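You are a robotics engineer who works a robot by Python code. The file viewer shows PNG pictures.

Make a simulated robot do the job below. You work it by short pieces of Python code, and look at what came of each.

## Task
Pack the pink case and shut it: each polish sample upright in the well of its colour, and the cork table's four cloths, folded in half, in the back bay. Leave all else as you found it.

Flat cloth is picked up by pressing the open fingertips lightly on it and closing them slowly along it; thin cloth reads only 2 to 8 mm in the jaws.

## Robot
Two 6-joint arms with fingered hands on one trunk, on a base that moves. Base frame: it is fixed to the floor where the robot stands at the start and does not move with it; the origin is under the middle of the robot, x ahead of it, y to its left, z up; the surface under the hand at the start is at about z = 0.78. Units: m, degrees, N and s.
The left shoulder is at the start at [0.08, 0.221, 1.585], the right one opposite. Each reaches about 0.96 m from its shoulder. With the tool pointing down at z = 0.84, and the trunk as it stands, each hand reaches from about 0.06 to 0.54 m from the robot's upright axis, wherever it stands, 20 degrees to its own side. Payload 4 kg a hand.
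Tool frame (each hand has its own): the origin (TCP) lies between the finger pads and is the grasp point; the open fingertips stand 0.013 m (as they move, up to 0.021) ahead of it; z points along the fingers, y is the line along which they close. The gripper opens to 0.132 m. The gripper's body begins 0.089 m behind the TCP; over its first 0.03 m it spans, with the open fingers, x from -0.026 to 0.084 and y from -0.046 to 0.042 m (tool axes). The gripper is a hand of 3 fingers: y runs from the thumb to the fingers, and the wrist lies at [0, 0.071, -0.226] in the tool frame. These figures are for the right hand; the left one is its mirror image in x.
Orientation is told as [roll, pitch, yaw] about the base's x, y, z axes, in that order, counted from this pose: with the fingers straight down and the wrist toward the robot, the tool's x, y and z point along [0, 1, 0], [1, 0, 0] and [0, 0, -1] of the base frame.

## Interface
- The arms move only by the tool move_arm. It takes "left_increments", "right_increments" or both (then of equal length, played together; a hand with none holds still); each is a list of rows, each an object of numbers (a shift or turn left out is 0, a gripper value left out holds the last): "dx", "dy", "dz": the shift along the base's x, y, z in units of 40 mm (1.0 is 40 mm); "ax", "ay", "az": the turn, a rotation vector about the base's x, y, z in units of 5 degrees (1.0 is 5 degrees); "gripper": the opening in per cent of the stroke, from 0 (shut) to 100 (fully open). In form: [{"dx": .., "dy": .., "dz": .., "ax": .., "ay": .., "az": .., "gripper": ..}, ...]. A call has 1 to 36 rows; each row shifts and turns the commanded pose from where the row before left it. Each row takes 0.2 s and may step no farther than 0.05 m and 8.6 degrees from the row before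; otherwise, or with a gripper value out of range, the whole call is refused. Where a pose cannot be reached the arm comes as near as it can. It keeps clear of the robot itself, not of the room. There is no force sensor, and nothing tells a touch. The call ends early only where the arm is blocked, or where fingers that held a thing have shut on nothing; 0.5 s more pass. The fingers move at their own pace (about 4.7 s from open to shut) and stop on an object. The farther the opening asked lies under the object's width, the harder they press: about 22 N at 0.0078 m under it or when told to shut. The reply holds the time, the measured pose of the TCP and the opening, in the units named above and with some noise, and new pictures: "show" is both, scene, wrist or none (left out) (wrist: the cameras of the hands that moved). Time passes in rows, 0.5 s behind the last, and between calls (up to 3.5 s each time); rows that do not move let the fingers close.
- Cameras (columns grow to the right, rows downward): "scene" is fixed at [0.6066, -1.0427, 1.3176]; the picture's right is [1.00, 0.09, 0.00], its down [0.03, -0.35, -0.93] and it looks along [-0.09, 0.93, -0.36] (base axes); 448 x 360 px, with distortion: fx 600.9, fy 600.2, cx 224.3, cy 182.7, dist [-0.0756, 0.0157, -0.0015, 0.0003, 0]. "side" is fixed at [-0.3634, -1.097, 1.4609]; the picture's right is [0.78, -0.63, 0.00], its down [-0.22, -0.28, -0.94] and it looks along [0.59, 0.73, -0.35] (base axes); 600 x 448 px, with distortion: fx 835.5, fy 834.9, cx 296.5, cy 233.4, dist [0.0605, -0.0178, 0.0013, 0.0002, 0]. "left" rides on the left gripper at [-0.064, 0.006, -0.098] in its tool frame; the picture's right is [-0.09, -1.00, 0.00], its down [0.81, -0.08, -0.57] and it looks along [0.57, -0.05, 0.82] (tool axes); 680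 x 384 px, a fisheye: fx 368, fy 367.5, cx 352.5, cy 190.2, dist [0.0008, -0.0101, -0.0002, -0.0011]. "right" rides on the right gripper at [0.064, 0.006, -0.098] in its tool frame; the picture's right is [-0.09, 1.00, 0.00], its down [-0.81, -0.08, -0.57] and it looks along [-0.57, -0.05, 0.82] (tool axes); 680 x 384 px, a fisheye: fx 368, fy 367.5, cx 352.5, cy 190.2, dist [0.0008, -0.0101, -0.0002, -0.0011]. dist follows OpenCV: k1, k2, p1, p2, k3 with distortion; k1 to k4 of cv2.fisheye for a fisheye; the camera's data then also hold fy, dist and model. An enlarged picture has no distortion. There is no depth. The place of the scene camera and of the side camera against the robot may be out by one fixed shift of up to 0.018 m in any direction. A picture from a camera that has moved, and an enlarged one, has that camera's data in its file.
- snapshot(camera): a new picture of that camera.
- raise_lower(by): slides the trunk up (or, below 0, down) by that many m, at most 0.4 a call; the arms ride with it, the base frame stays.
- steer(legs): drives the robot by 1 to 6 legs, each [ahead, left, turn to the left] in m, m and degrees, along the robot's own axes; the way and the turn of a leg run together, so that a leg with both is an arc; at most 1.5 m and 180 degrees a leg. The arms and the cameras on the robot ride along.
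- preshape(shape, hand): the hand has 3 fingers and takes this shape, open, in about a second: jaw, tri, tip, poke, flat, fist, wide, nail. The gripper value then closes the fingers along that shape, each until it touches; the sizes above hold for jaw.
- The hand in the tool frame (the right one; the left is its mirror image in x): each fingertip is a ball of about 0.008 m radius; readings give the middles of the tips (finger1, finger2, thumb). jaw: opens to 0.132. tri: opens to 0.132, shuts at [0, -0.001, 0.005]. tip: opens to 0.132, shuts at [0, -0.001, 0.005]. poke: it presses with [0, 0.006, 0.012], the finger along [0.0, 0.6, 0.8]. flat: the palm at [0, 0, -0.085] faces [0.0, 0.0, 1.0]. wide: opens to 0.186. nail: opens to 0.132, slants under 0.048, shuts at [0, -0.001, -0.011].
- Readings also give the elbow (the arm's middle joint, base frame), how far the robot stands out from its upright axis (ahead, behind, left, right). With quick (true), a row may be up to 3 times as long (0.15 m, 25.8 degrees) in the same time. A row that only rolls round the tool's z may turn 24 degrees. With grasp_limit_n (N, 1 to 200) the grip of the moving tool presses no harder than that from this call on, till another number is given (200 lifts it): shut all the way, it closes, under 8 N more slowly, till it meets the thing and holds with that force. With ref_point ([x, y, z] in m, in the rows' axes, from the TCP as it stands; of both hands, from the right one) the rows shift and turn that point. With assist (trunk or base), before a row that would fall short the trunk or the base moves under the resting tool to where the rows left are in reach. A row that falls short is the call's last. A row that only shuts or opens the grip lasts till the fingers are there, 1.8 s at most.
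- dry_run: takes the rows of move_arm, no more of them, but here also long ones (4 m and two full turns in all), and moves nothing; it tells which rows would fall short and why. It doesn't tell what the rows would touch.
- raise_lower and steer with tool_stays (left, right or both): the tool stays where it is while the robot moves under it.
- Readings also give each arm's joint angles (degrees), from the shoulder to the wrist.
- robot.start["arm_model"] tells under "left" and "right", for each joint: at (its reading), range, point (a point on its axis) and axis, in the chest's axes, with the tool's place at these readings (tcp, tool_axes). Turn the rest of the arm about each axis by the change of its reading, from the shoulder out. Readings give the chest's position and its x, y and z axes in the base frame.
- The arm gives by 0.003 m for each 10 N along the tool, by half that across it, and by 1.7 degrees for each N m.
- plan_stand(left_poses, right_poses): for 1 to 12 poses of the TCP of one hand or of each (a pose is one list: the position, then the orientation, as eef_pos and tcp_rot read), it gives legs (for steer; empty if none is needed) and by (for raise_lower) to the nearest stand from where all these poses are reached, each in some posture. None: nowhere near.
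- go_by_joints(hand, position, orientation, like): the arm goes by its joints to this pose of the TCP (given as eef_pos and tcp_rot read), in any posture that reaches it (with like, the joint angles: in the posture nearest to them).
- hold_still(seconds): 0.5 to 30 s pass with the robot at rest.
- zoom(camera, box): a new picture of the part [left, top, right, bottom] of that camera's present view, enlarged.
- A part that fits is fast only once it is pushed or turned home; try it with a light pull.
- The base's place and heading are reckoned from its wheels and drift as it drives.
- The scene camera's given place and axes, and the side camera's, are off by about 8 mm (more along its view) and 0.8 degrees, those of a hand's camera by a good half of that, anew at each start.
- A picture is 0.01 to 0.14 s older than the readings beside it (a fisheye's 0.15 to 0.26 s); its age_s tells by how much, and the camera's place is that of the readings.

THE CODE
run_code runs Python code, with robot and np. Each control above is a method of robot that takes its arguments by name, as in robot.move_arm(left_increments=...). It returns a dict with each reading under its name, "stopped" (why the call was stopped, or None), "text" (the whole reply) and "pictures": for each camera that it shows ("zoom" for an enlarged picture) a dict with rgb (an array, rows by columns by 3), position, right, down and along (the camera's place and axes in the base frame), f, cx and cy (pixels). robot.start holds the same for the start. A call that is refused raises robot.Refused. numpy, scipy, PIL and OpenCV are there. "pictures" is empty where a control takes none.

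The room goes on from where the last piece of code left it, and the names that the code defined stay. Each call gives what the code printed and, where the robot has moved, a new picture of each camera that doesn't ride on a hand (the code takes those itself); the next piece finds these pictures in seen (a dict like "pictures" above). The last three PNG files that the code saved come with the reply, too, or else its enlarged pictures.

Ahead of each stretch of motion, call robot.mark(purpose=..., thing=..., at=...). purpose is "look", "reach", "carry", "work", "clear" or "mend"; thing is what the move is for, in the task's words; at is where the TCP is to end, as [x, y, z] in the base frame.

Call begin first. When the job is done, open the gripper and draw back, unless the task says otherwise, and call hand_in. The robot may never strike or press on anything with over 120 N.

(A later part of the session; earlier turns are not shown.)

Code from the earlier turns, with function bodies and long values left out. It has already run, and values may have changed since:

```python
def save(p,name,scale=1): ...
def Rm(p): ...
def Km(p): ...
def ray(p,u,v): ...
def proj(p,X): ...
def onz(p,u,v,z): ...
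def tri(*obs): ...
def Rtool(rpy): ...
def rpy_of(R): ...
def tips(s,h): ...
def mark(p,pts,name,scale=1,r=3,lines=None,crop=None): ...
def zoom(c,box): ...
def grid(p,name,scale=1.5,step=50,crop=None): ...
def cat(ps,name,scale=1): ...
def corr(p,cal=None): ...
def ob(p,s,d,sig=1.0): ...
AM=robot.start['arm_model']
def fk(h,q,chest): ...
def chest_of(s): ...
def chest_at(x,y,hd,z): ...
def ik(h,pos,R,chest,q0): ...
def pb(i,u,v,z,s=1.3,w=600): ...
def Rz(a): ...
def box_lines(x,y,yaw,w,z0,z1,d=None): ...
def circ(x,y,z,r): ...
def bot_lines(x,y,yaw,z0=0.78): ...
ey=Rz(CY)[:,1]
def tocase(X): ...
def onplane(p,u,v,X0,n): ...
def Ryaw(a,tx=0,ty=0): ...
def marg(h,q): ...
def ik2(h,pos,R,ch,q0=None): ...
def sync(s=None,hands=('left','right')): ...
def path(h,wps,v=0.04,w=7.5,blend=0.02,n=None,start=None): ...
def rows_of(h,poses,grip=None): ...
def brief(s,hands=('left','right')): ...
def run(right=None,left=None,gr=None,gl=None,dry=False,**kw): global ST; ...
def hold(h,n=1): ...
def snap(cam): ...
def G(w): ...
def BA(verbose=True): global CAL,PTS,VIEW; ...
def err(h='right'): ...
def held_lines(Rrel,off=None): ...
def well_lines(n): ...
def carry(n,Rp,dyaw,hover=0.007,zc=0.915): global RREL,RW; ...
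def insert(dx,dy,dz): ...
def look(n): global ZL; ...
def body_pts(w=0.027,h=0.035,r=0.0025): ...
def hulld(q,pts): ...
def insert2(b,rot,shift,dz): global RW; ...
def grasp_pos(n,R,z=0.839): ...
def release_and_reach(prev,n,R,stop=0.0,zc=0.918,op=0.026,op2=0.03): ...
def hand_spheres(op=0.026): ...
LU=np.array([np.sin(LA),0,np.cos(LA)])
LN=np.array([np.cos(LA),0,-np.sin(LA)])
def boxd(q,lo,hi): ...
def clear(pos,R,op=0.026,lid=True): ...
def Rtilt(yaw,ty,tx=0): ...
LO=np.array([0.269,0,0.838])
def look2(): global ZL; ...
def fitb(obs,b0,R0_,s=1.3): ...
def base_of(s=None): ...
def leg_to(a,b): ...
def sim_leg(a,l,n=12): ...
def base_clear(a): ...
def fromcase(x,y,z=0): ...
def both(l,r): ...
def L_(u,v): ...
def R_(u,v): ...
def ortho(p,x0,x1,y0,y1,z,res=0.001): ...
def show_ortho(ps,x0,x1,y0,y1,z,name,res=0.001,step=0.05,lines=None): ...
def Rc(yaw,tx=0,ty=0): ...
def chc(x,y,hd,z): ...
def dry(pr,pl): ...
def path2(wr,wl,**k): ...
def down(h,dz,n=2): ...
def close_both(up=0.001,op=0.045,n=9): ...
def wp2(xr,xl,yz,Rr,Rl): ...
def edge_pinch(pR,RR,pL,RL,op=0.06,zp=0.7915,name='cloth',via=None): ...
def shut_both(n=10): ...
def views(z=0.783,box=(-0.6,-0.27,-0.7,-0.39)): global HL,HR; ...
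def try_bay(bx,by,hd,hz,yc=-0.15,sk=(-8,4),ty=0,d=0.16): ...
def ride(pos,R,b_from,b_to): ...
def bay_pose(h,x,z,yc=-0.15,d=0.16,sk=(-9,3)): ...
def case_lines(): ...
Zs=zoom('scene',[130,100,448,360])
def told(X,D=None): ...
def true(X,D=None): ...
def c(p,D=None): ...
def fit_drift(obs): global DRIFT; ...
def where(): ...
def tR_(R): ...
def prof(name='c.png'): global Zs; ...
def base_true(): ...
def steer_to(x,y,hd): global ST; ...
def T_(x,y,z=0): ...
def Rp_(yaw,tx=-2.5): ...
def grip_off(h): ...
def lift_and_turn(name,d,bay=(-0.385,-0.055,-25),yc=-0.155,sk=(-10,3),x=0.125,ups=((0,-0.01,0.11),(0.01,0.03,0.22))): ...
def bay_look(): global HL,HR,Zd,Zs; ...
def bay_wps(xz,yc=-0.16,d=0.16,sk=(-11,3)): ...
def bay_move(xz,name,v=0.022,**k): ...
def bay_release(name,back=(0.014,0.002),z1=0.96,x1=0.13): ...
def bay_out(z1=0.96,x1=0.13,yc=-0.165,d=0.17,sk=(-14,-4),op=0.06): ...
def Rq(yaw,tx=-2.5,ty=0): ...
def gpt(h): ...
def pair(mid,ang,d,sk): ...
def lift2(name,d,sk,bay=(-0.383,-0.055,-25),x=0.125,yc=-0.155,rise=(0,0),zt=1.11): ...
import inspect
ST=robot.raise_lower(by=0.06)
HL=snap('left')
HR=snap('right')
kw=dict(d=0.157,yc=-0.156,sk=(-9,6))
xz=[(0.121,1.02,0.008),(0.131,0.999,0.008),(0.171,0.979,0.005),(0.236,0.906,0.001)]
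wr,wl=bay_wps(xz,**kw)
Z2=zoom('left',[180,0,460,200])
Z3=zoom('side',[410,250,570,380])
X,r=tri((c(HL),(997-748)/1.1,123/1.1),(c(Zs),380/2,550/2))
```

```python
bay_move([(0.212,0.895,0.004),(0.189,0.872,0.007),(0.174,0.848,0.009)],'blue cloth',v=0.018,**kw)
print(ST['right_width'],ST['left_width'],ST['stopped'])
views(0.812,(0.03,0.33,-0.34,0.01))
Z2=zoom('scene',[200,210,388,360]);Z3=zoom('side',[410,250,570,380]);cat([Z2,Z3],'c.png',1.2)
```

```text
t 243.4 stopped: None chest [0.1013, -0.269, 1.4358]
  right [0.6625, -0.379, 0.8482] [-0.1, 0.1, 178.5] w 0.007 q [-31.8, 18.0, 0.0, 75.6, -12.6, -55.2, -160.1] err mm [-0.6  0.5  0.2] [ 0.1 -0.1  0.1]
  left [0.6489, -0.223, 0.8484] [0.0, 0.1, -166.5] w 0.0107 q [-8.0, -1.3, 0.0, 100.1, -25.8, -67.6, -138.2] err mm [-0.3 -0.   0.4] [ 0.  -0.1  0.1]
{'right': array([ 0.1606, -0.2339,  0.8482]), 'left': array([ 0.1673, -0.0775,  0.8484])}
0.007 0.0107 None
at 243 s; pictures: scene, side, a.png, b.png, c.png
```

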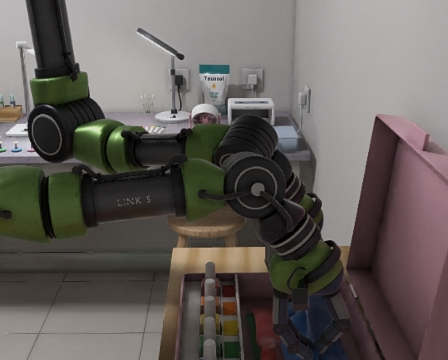

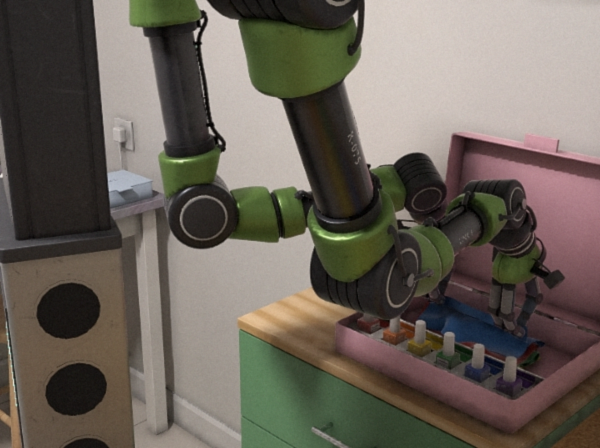

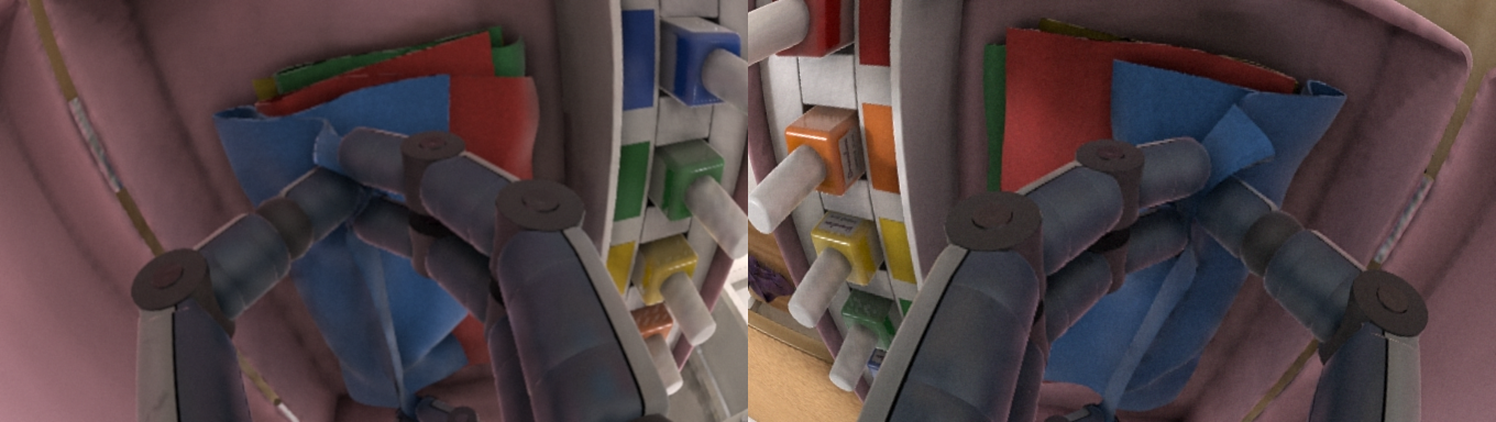

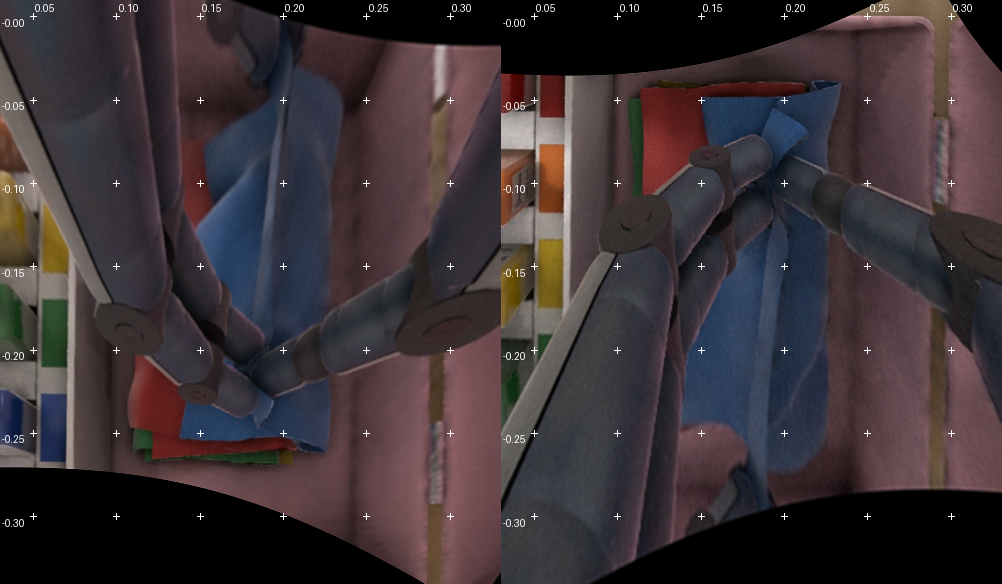

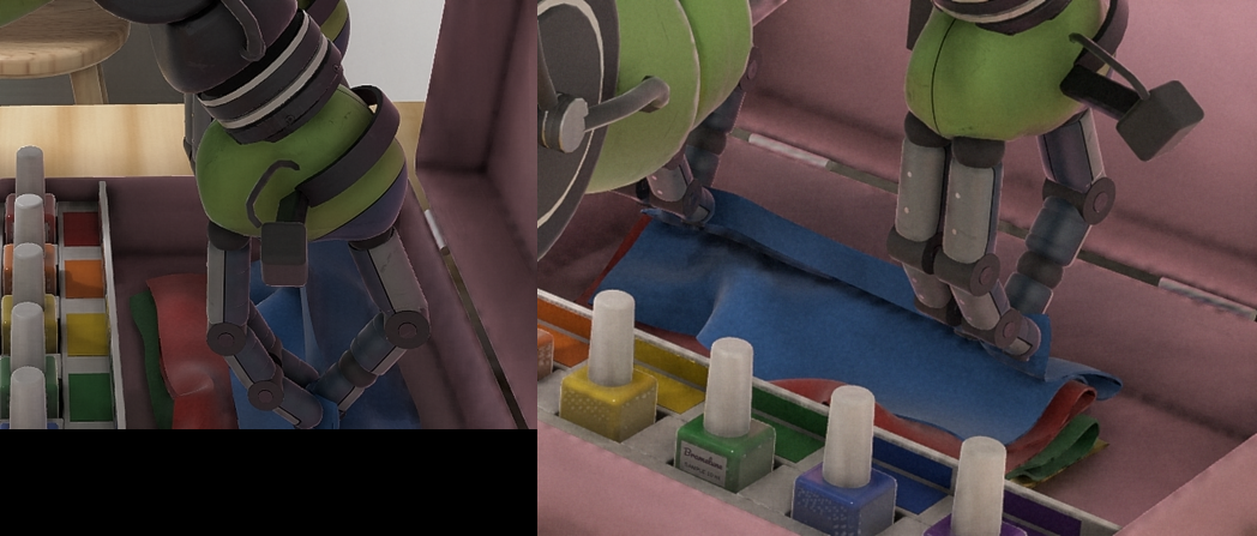

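```python
bay_release('blue cloth',back=(0.003,0.005))
print(ST['right_width'],ST['left_width'],ST['stopped'])
views(0.812,(0.03,0.33,-0.34,0.01))
Z2=zoom('scene',[200,210,388,360]);Z3=zoom('side',[410,250,570,380]);cat([Z2,Z3],'c.png',1.2)
```

```text
t 244.6 stopped: None chest [0.1012, -0.269, 1.4358]
  right [0.6654, -0.3786, 0.8559] [-0.1, 0.0, 178.5] w 0.0281 q [-31.8, 18.5, 0.0, 76.2, -12.5, -56.3, -160.4] err mm [-0.7  0.6 -0.1] [ 0.1 -0.   0.1]
  left [0.6536, -0.2216, 0.8561] [-0.1, 0.0, -166.4] w 0.0285 q [-7.5, -0.6, 0.0, 100.7, -25.4, -68.6, -139.2] err mm [-0.6  0.9  0.1] [0.1 0.  0.2]
0.0281 0.0285 None
at 245 s; pictures: scene, side, a.png, b.png, c.png
```

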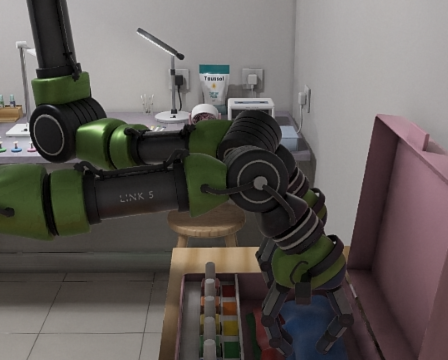

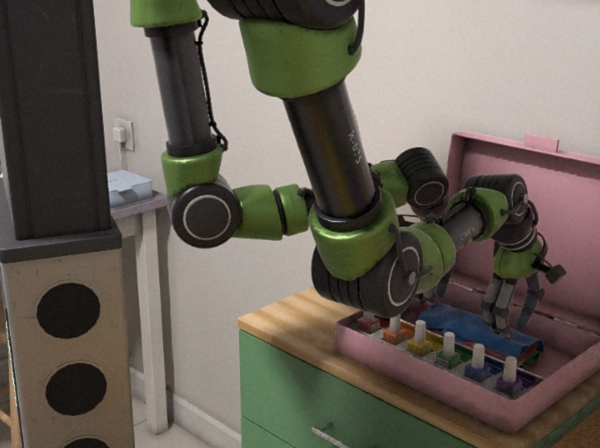

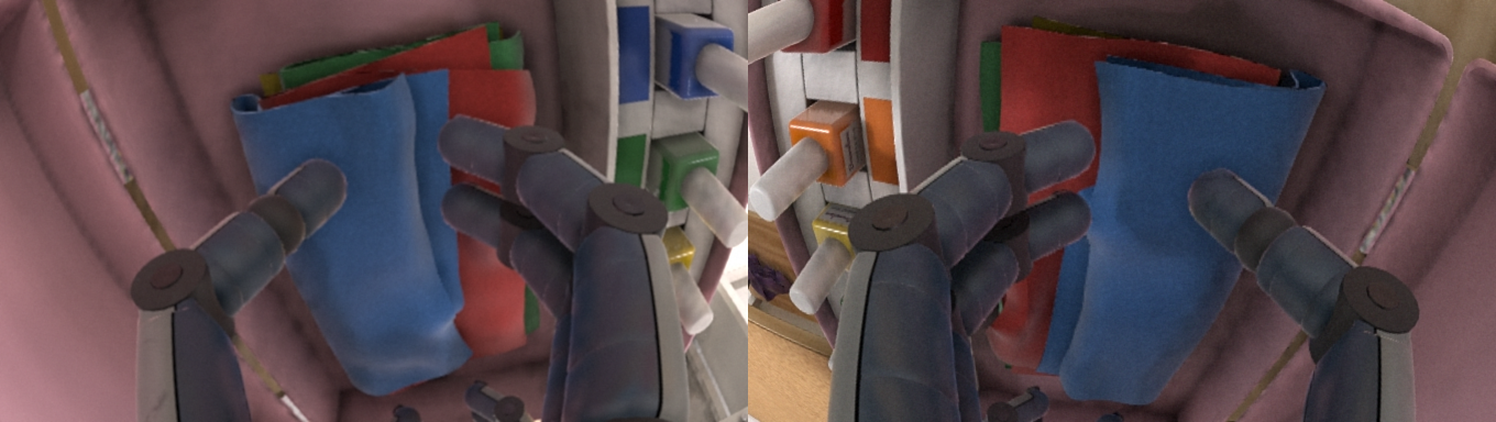

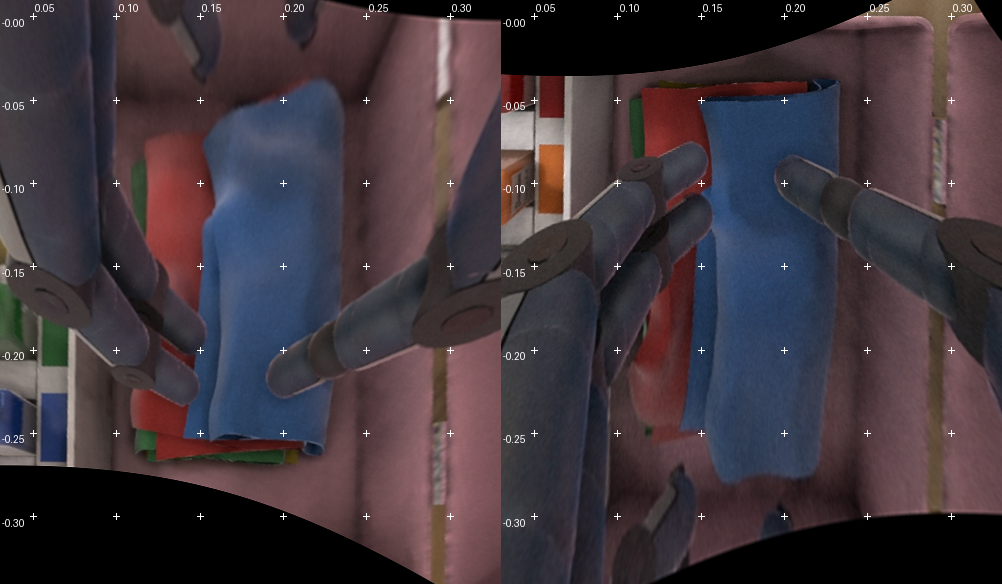

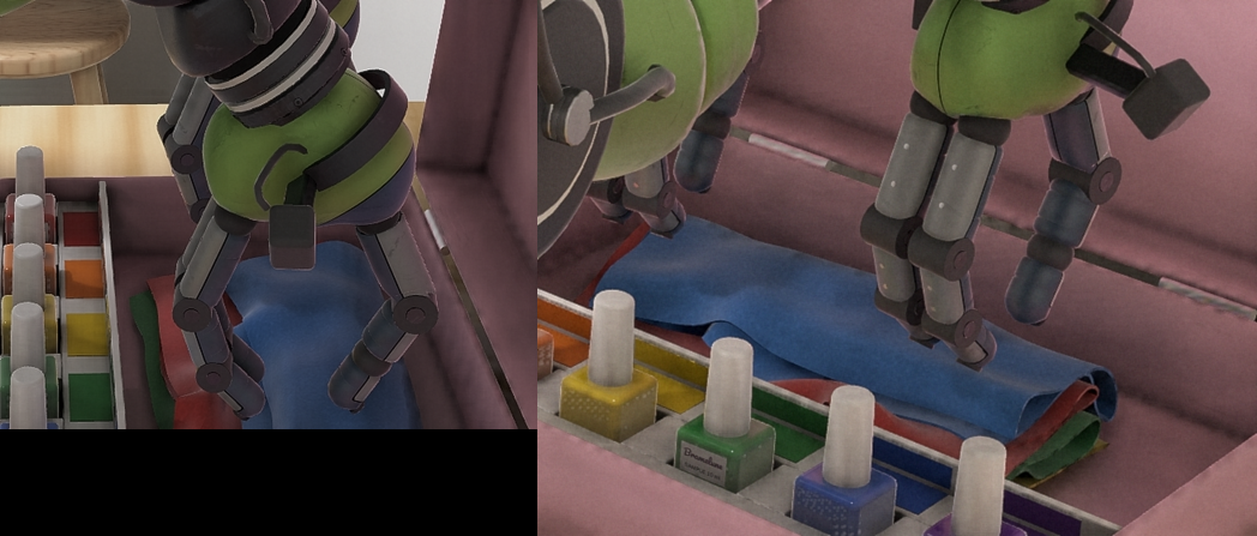

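```python
ZR=zoom('right',[180,0,500,160]);ZL=zoom('left',[200,0,560,160]);ZD=zoom('side',[480,305,560,375]);ZS=zoom('scene',[235,270,355,360])
save(ZR,'a.png',2);save(ZL,'b.png',2);cat([ZD,ZS],'c.png',1.4)
print(ZR['rgb'].shape,ZL['rgb'].shape,ZD['rgb'].shape,ZS['rgb'].shape)
```

```text
(680, 680, 3) (680, 680, 3) (447, 600, 3) (358, 448, 3)
at 245 s; pictures: a.png, b.png, c.png
```

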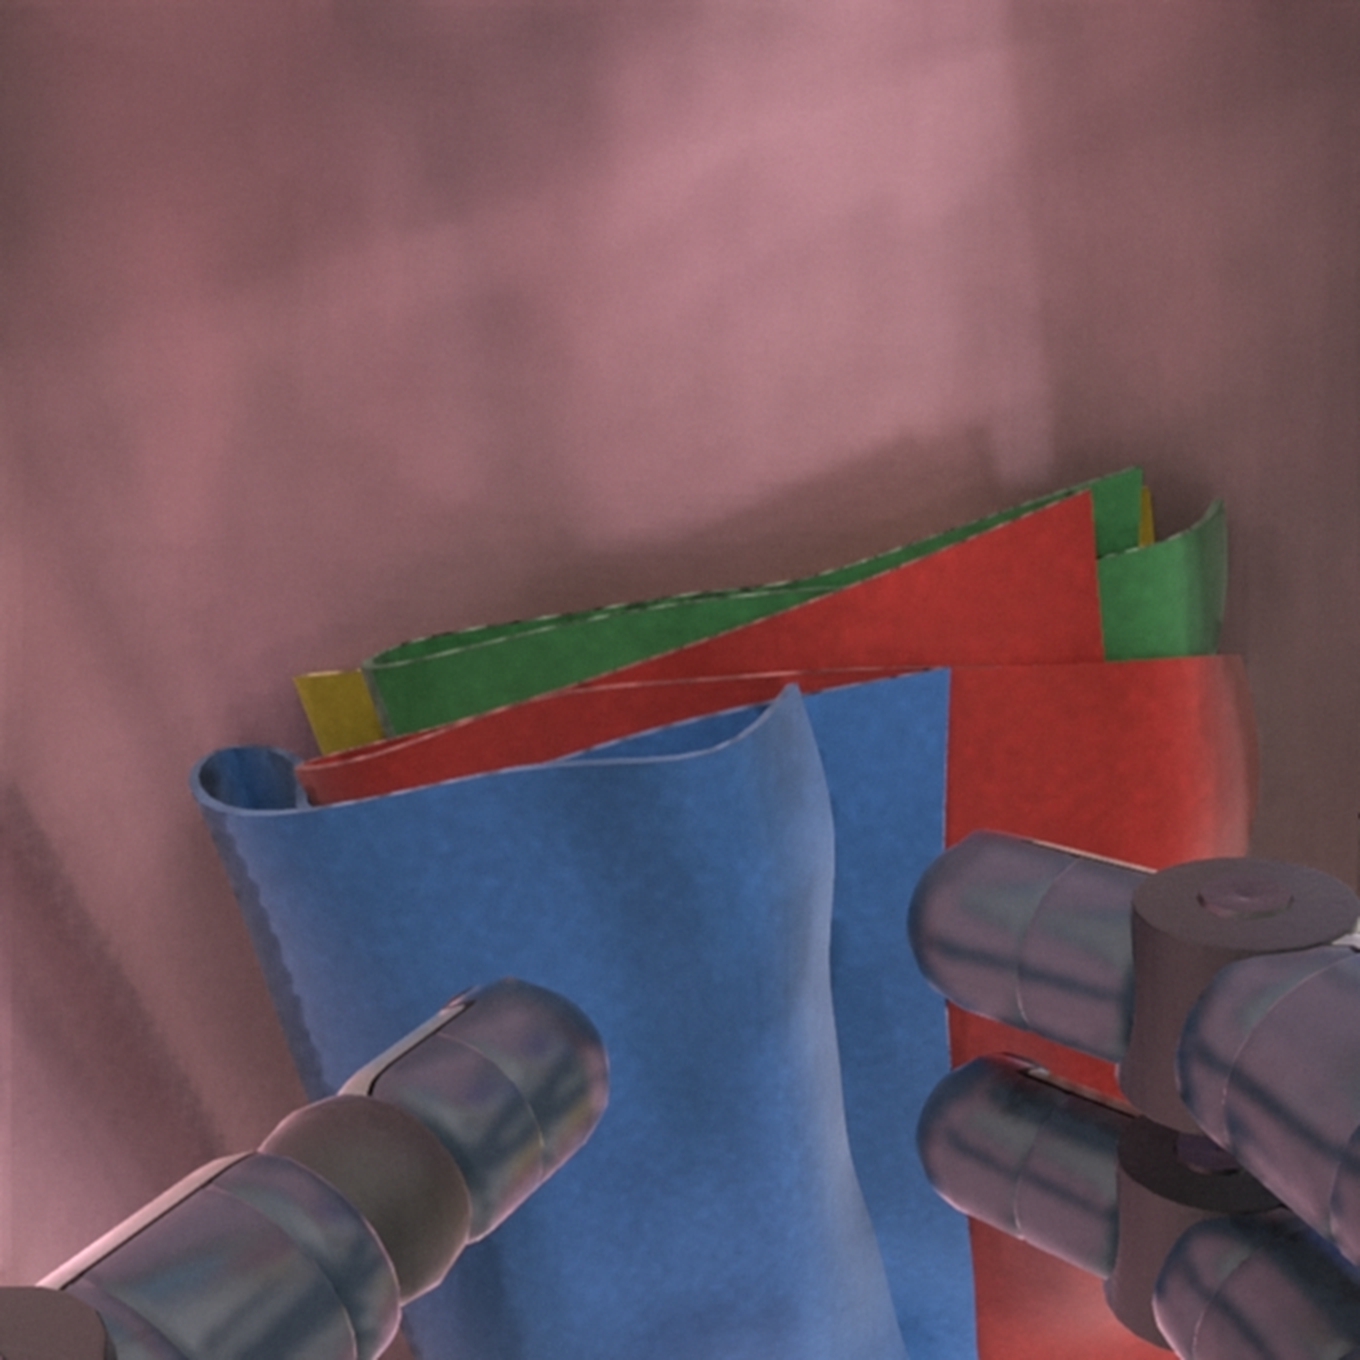

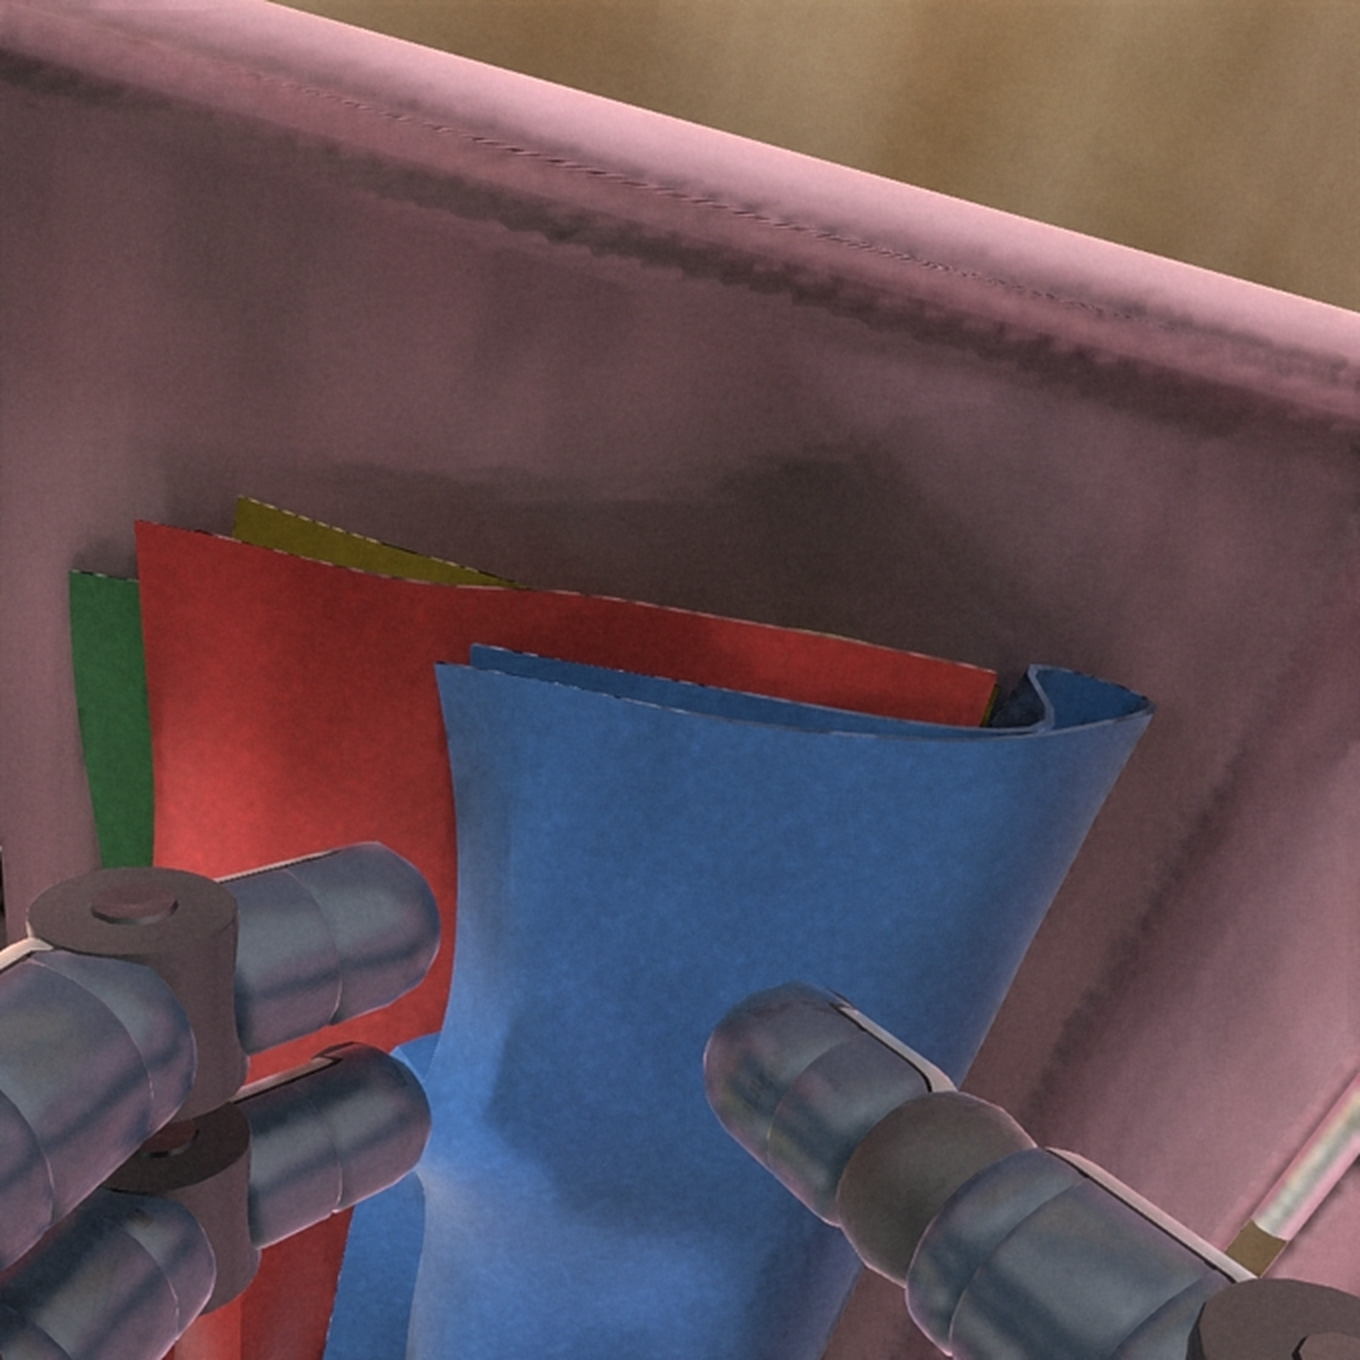

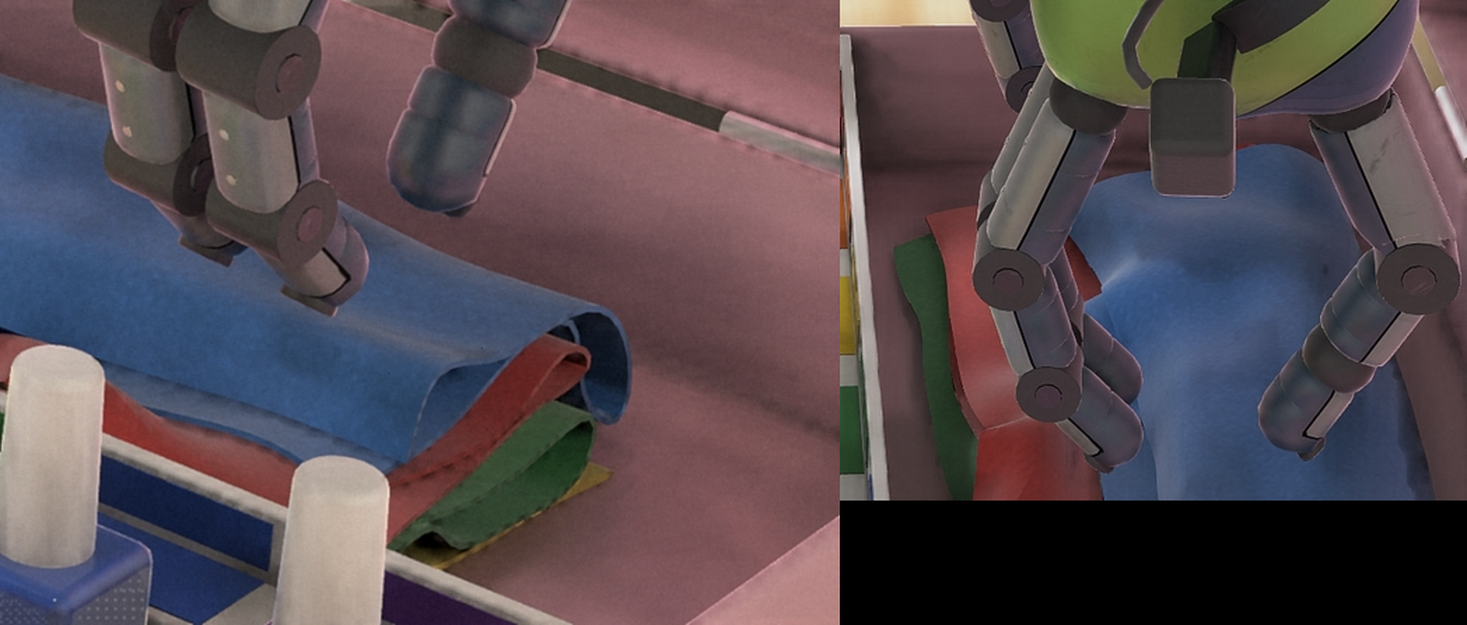

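```python
def t2(n,a,b): 
    X,r=tri((c(ZR),a[0]/2,a[1]/2),(c(ZD),b[0]/1.4,b[1]/1.4));print(n,tocase(X),r);return tocase(X)
t2('lower corner',(949,668),(384,474));t2('top corner',(793,685),(410,457));t2('arch top',(700,752),(440,375));t2('loop rear',(192,780),(631,360));t2('loop bottom',(245,748),(610,424));t2('loop top',(260,813),(590,308))
t2('red crease',(298,770),(590,355));t2('green loop',(362,665),(592,420));t2('yellow crease',(295,677),(612,473))
for n,(u,v) in dict(top=(436,663),low=(472,645),rear=(1155,707),bottom=(1032,666),redc=(995,672),mid=(1000,1020),mid2=(850,1300)).items():
    print(n,[tocase(onz(c(ZL),u/2,v/2,z))[:2].round(3).tolist() for z in(0.80,0.81,0.82,0.83)])
# left end as seen by the right camera and the scene camera
Z4=zoom('right',[270,230,480,384]);Z5=zoom('left',[220,220,440,384]);cat([Z4,Z5],'a.png',1.1)
Z6=zoom('side',[420,285,520,360]);save(Z6,'b.png',2)
```

```text
lower corner [ 0.1402 -0.2548  0.8153] [0.0019, 0.0019]
top corner [ 0.1559 -0.2535  0.8108] [0.0003, 0.0003]
arch top [ 0.1661 -0.2524  0.8229] [0.0006, 0.0006]
loop rear [ 0.2274 -0.2579  0.8045] [0.0006, 0.0006]
loop bottom [ 0.2255 -0.2565  0.7913] [0.0009, 0.0009]
loop top [ 0.2142 -0.2559  0.8194] [0.0011, 0.0011]
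red crease [ 0.2117 -0.2577  0.8115] [0.0006, 0.0006]
green loop [ 0.2023 -0.2648  0.8044] [0.0011, 0.0011]
yellow crease [ 0.2174 -0.2622  0.7864] [0.0009, 0.0009]
top [[0.148, -0.054], [0.149, -0.052], [0.149, -0.049], [0.15, -0.046]]
low [[0.152, -0.051], [0.152, -0.049], [0.153, -0.046], [0.153, -0.044]]
rear [[0.24, -0.041], [0.235, -0.039], [0.229, -0.038], [0.223, -0.036]]
bottom [[0.222, -0.04], [0.218, -0.038], [0.214, -0.036], [0.209, -0.035]]
redc [[0.218, -0.041], [0.214, -0.039], [0.21, -0.038], [0.206, -0.036]]
mid [[0.241, -0.089], [0.235, -0.084], [0.229, -0.079], [0.224, -0.074]]
mid2 [[0.239, -0.151], [0.233, -0.142], [0.228, -0.133], [0.222, -0.124]]
at 245 s; pictures: a.png, b.png
```

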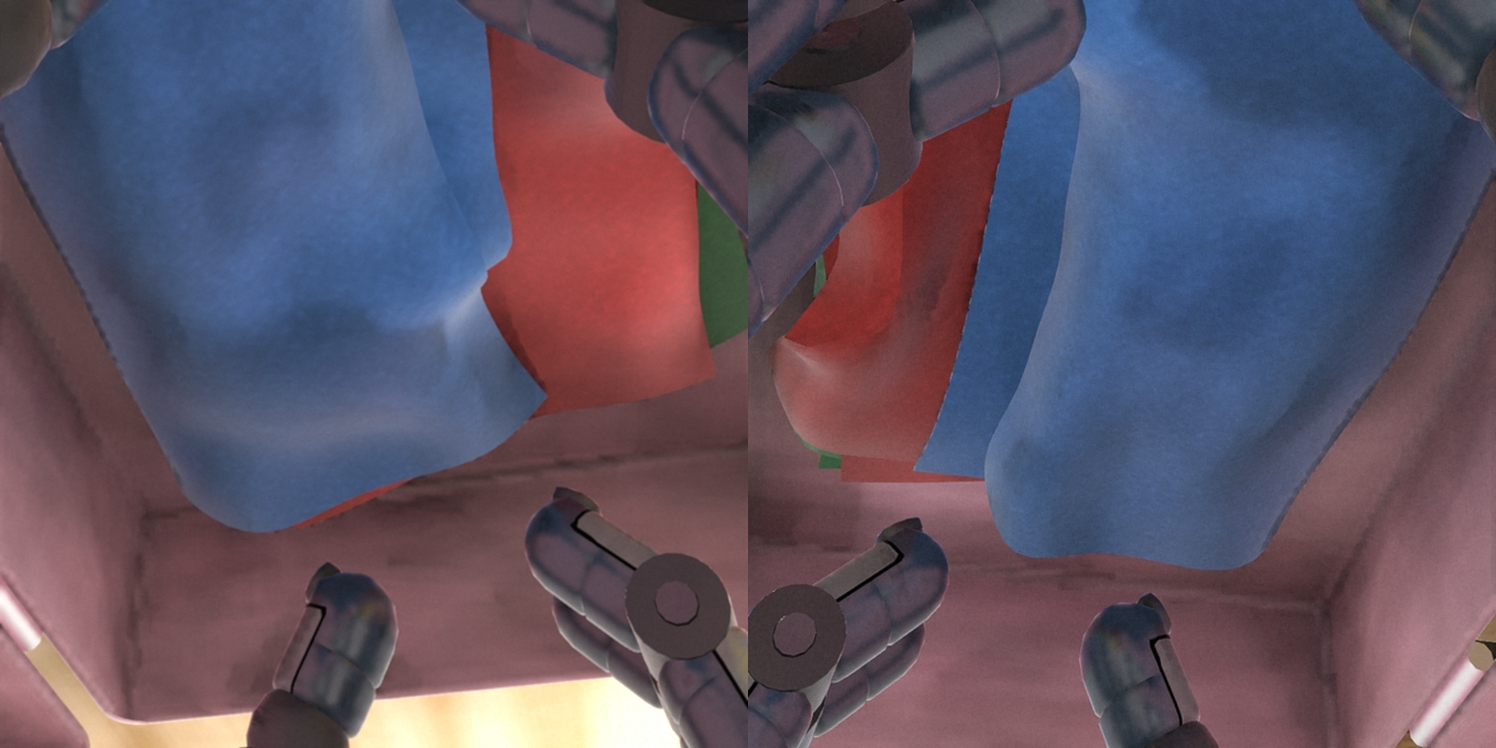

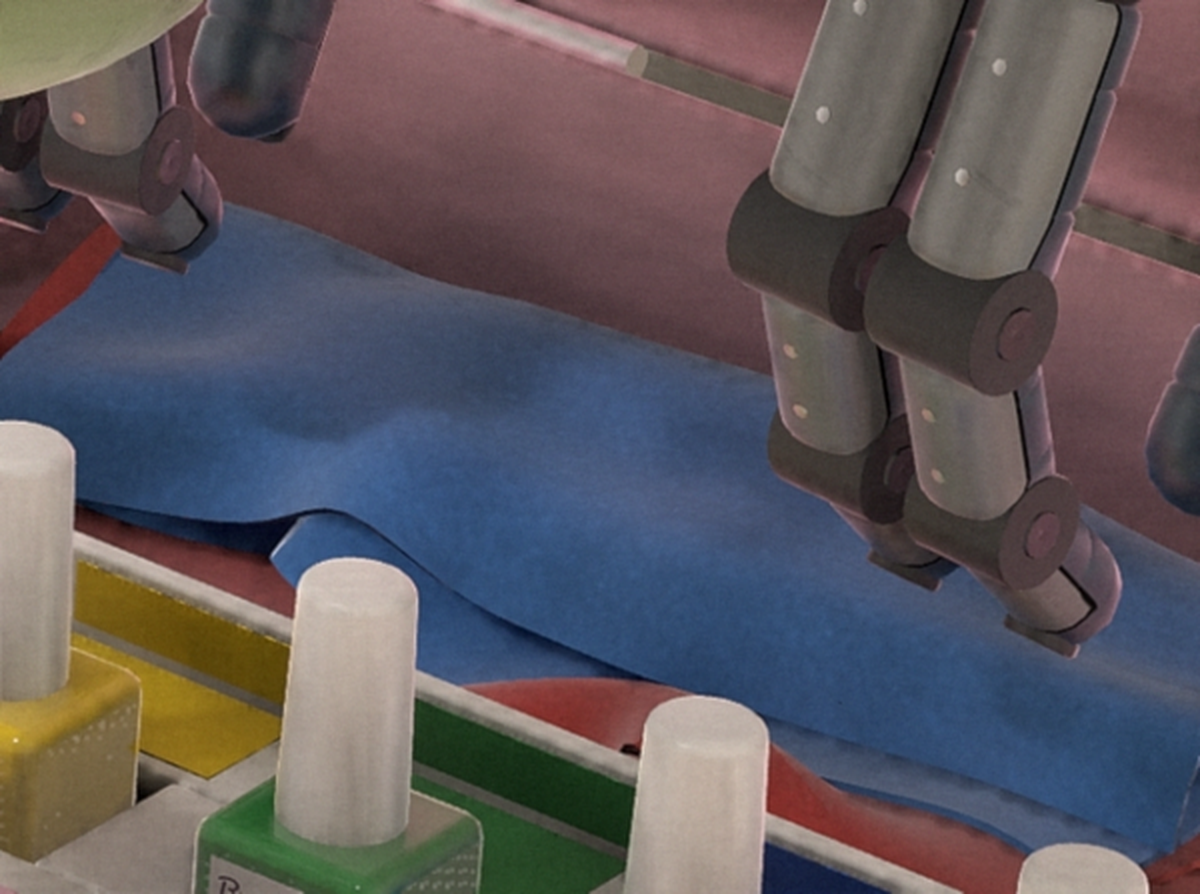

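```python
A=zoom('scene',[365,100,448,170]);B=zoom('side',[505,120,580,175]);cat([A,B],'a.png',1.5)
C=zoom('side',[325,300,525,440]);save(C,'b.png',2)
print(A['rgb'].shape,B['rgb'].shape)
print(LO,LN,LU);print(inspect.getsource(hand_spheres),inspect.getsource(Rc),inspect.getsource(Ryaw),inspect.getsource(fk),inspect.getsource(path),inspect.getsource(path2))
print(AM['right']['range'],AM['left']['range'])
```

```text
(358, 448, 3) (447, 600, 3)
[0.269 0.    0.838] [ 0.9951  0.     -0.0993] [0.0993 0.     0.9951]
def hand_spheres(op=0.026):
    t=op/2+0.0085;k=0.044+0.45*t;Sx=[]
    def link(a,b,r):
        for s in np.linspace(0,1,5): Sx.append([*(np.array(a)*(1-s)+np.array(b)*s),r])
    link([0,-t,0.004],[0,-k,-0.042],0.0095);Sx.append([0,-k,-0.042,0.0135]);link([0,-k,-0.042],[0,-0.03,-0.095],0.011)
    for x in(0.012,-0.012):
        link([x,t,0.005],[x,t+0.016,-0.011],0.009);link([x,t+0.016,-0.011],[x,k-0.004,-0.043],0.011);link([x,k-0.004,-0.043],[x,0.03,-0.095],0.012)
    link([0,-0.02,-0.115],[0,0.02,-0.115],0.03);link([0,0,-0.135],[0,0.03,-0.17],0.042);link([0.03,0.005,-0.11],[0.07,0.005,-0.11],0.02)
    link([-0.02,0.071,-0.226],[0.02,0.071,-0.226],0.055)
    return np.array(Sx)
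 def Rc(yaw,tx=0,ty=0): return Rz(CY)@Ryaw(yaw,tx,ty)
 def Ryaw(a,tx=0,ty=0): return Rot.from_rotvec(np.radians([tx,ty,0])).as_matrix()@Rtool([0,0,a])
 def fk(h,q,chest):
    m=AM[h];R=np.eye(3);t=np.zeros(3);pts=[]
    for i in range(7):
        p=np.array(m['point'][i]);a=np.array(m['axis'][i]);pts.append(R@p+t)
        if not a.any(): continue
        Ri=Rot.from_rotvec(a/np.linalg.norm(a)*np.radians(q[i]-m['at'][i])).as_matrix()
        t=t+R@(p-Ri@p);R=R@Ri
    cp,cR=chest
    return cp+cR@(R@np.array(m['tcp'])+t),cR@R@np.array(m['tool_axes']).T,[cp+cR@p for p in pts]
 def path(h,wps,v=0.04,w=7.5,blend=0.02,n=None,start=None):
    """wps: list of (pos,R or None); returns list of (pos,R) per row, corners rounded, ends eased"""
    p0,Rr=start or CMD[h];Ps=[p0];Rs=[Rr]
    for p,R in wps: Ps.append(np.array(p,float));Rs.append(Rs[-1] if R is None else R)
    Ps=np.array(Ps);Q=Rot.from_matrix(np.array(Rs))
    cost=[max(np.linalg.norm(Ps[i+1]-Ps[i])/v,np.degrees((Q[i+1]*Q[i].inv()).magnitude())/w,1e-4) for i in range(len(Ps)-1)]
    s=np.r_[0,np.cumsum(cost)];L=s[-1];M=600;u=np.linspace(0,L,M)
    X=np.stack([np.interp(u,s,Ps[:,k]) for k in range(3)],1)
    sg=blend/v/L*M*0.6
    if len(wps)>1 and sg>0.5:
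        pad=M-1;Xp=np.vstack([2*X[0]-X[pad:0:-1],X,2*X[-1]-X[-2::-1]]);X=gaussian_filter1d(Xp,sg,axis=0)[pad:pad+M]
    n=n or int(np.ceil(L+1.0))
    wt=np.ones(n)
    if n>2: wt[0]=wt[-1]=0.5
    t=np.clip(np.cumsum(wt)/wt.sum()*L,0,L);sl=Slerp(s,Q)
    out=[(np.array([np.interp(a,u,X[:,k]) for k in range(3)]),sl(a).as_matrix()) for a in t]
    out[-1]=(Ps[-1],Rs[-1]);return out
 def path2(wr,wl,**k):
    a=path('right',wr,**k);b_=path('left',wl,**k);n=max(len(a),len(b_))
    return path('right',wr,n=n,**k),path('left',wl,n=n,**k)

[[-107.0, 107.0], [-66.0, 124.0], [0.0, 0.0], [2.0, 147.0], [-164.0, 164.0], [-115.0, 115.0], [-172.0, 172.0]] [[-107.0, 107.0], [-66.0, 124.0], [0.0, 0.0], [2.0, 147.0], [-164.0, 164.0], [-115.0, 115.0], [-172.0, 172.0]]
at 245 s; pictures: a.png, b.png
```

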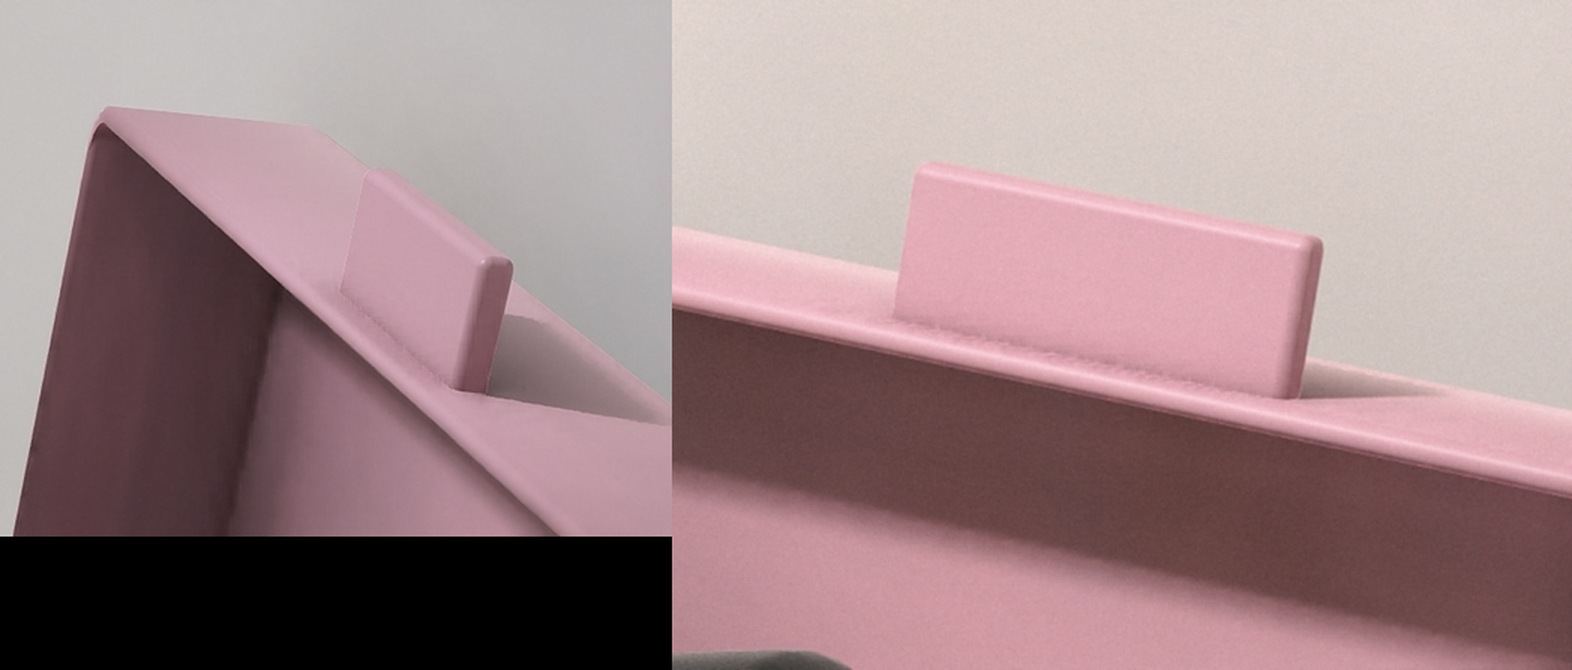

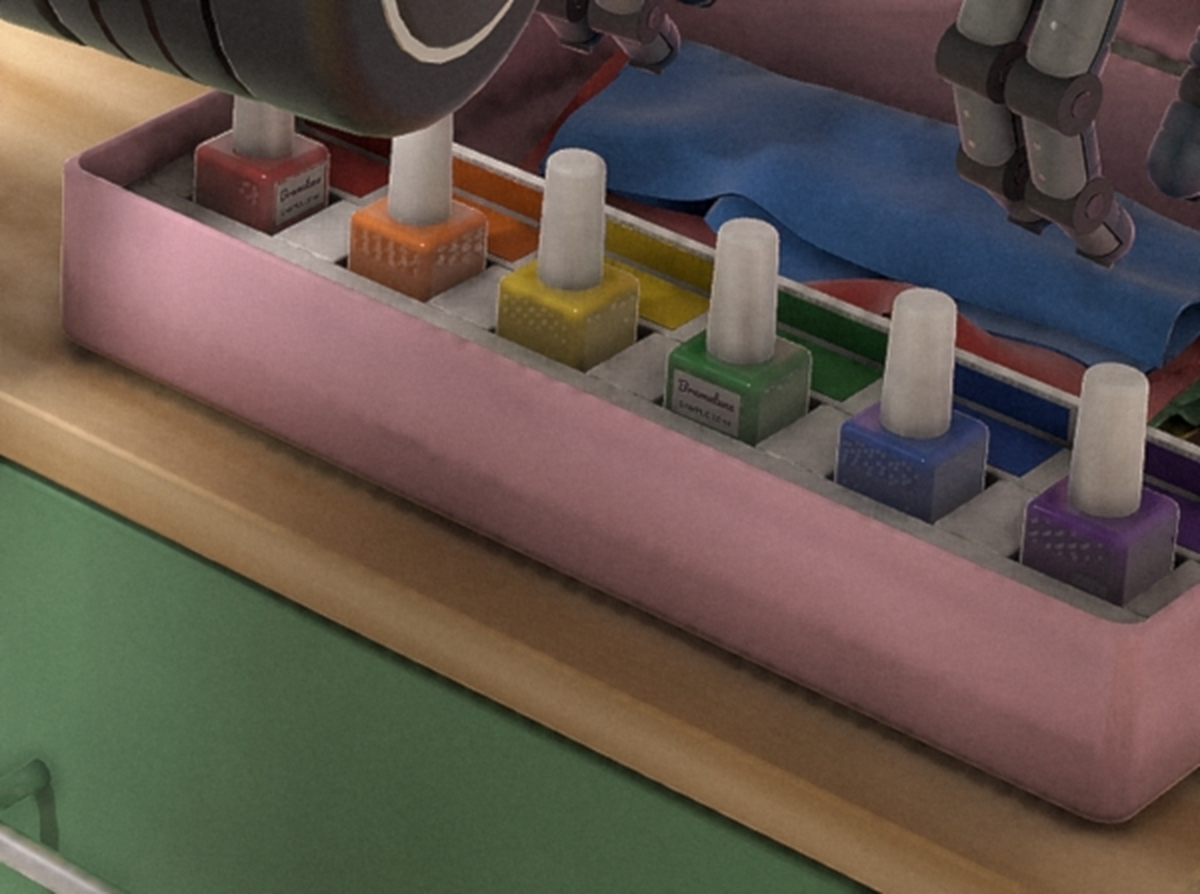

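```python
def t3(n,a,b):
    X,r=tri((c(A),a[0]/1.5,a[1]/1.5),(c(B),(b[0]-672)/1.5,b[1]/1.5));print(n,tocase(X),r);return tocase(X)
P1=t3('tab top left front',(368,172),(917,168));P2=t3('tab top right front',(485,261),(1305,243));P3=t3('tab top right back',(513,263),(1324,241))
P4=t3('tab base left front',(341,290),(893,316));P5=t3('tab base right front',(459,391),(1283,396));P6=t3('tab base right back',(487,393),(1301,398))
print('lid left corner front',tocase(onplane(c(A),100/1.5,112/1.5,fromcase(0,-0.003,0),ey)),'back',tocase(onplane(c(A),320/1.5,128/1.5,fromcase(0,-0.003,0),ey)))
A2=zoom('scene',[325,255,385,345]);B2=zoom('side',[440,265,600,345]);cat([A2,B2],'a.png',1.5)
```

```text
tab top left front [ 0.3059 -0.141   1.1278] [0.0004, 0.0004]
tab top right front [ 0.3058 -0.1995  1.1282] [0.0006, 0.0006]
tab top right back [ 0.3101 -0.1999  1.1278] [0.0006, 0.0006]
tab base left front [ 0.3034 -0.1411  1.1072] [0.0003, 0.0003]
tab base right front [ 0.304  -0.1998  1.1072] [0.0003, 0.0003]
tab base right back [ 0.3083 -0.2002  1.1065] [0.0007, 0.0007]
lid left corner front [ 0.2983 -0.003   1.1052] back [ 0.3429 -0.003   1.1014]
at 245 s; pictures: a.png
```

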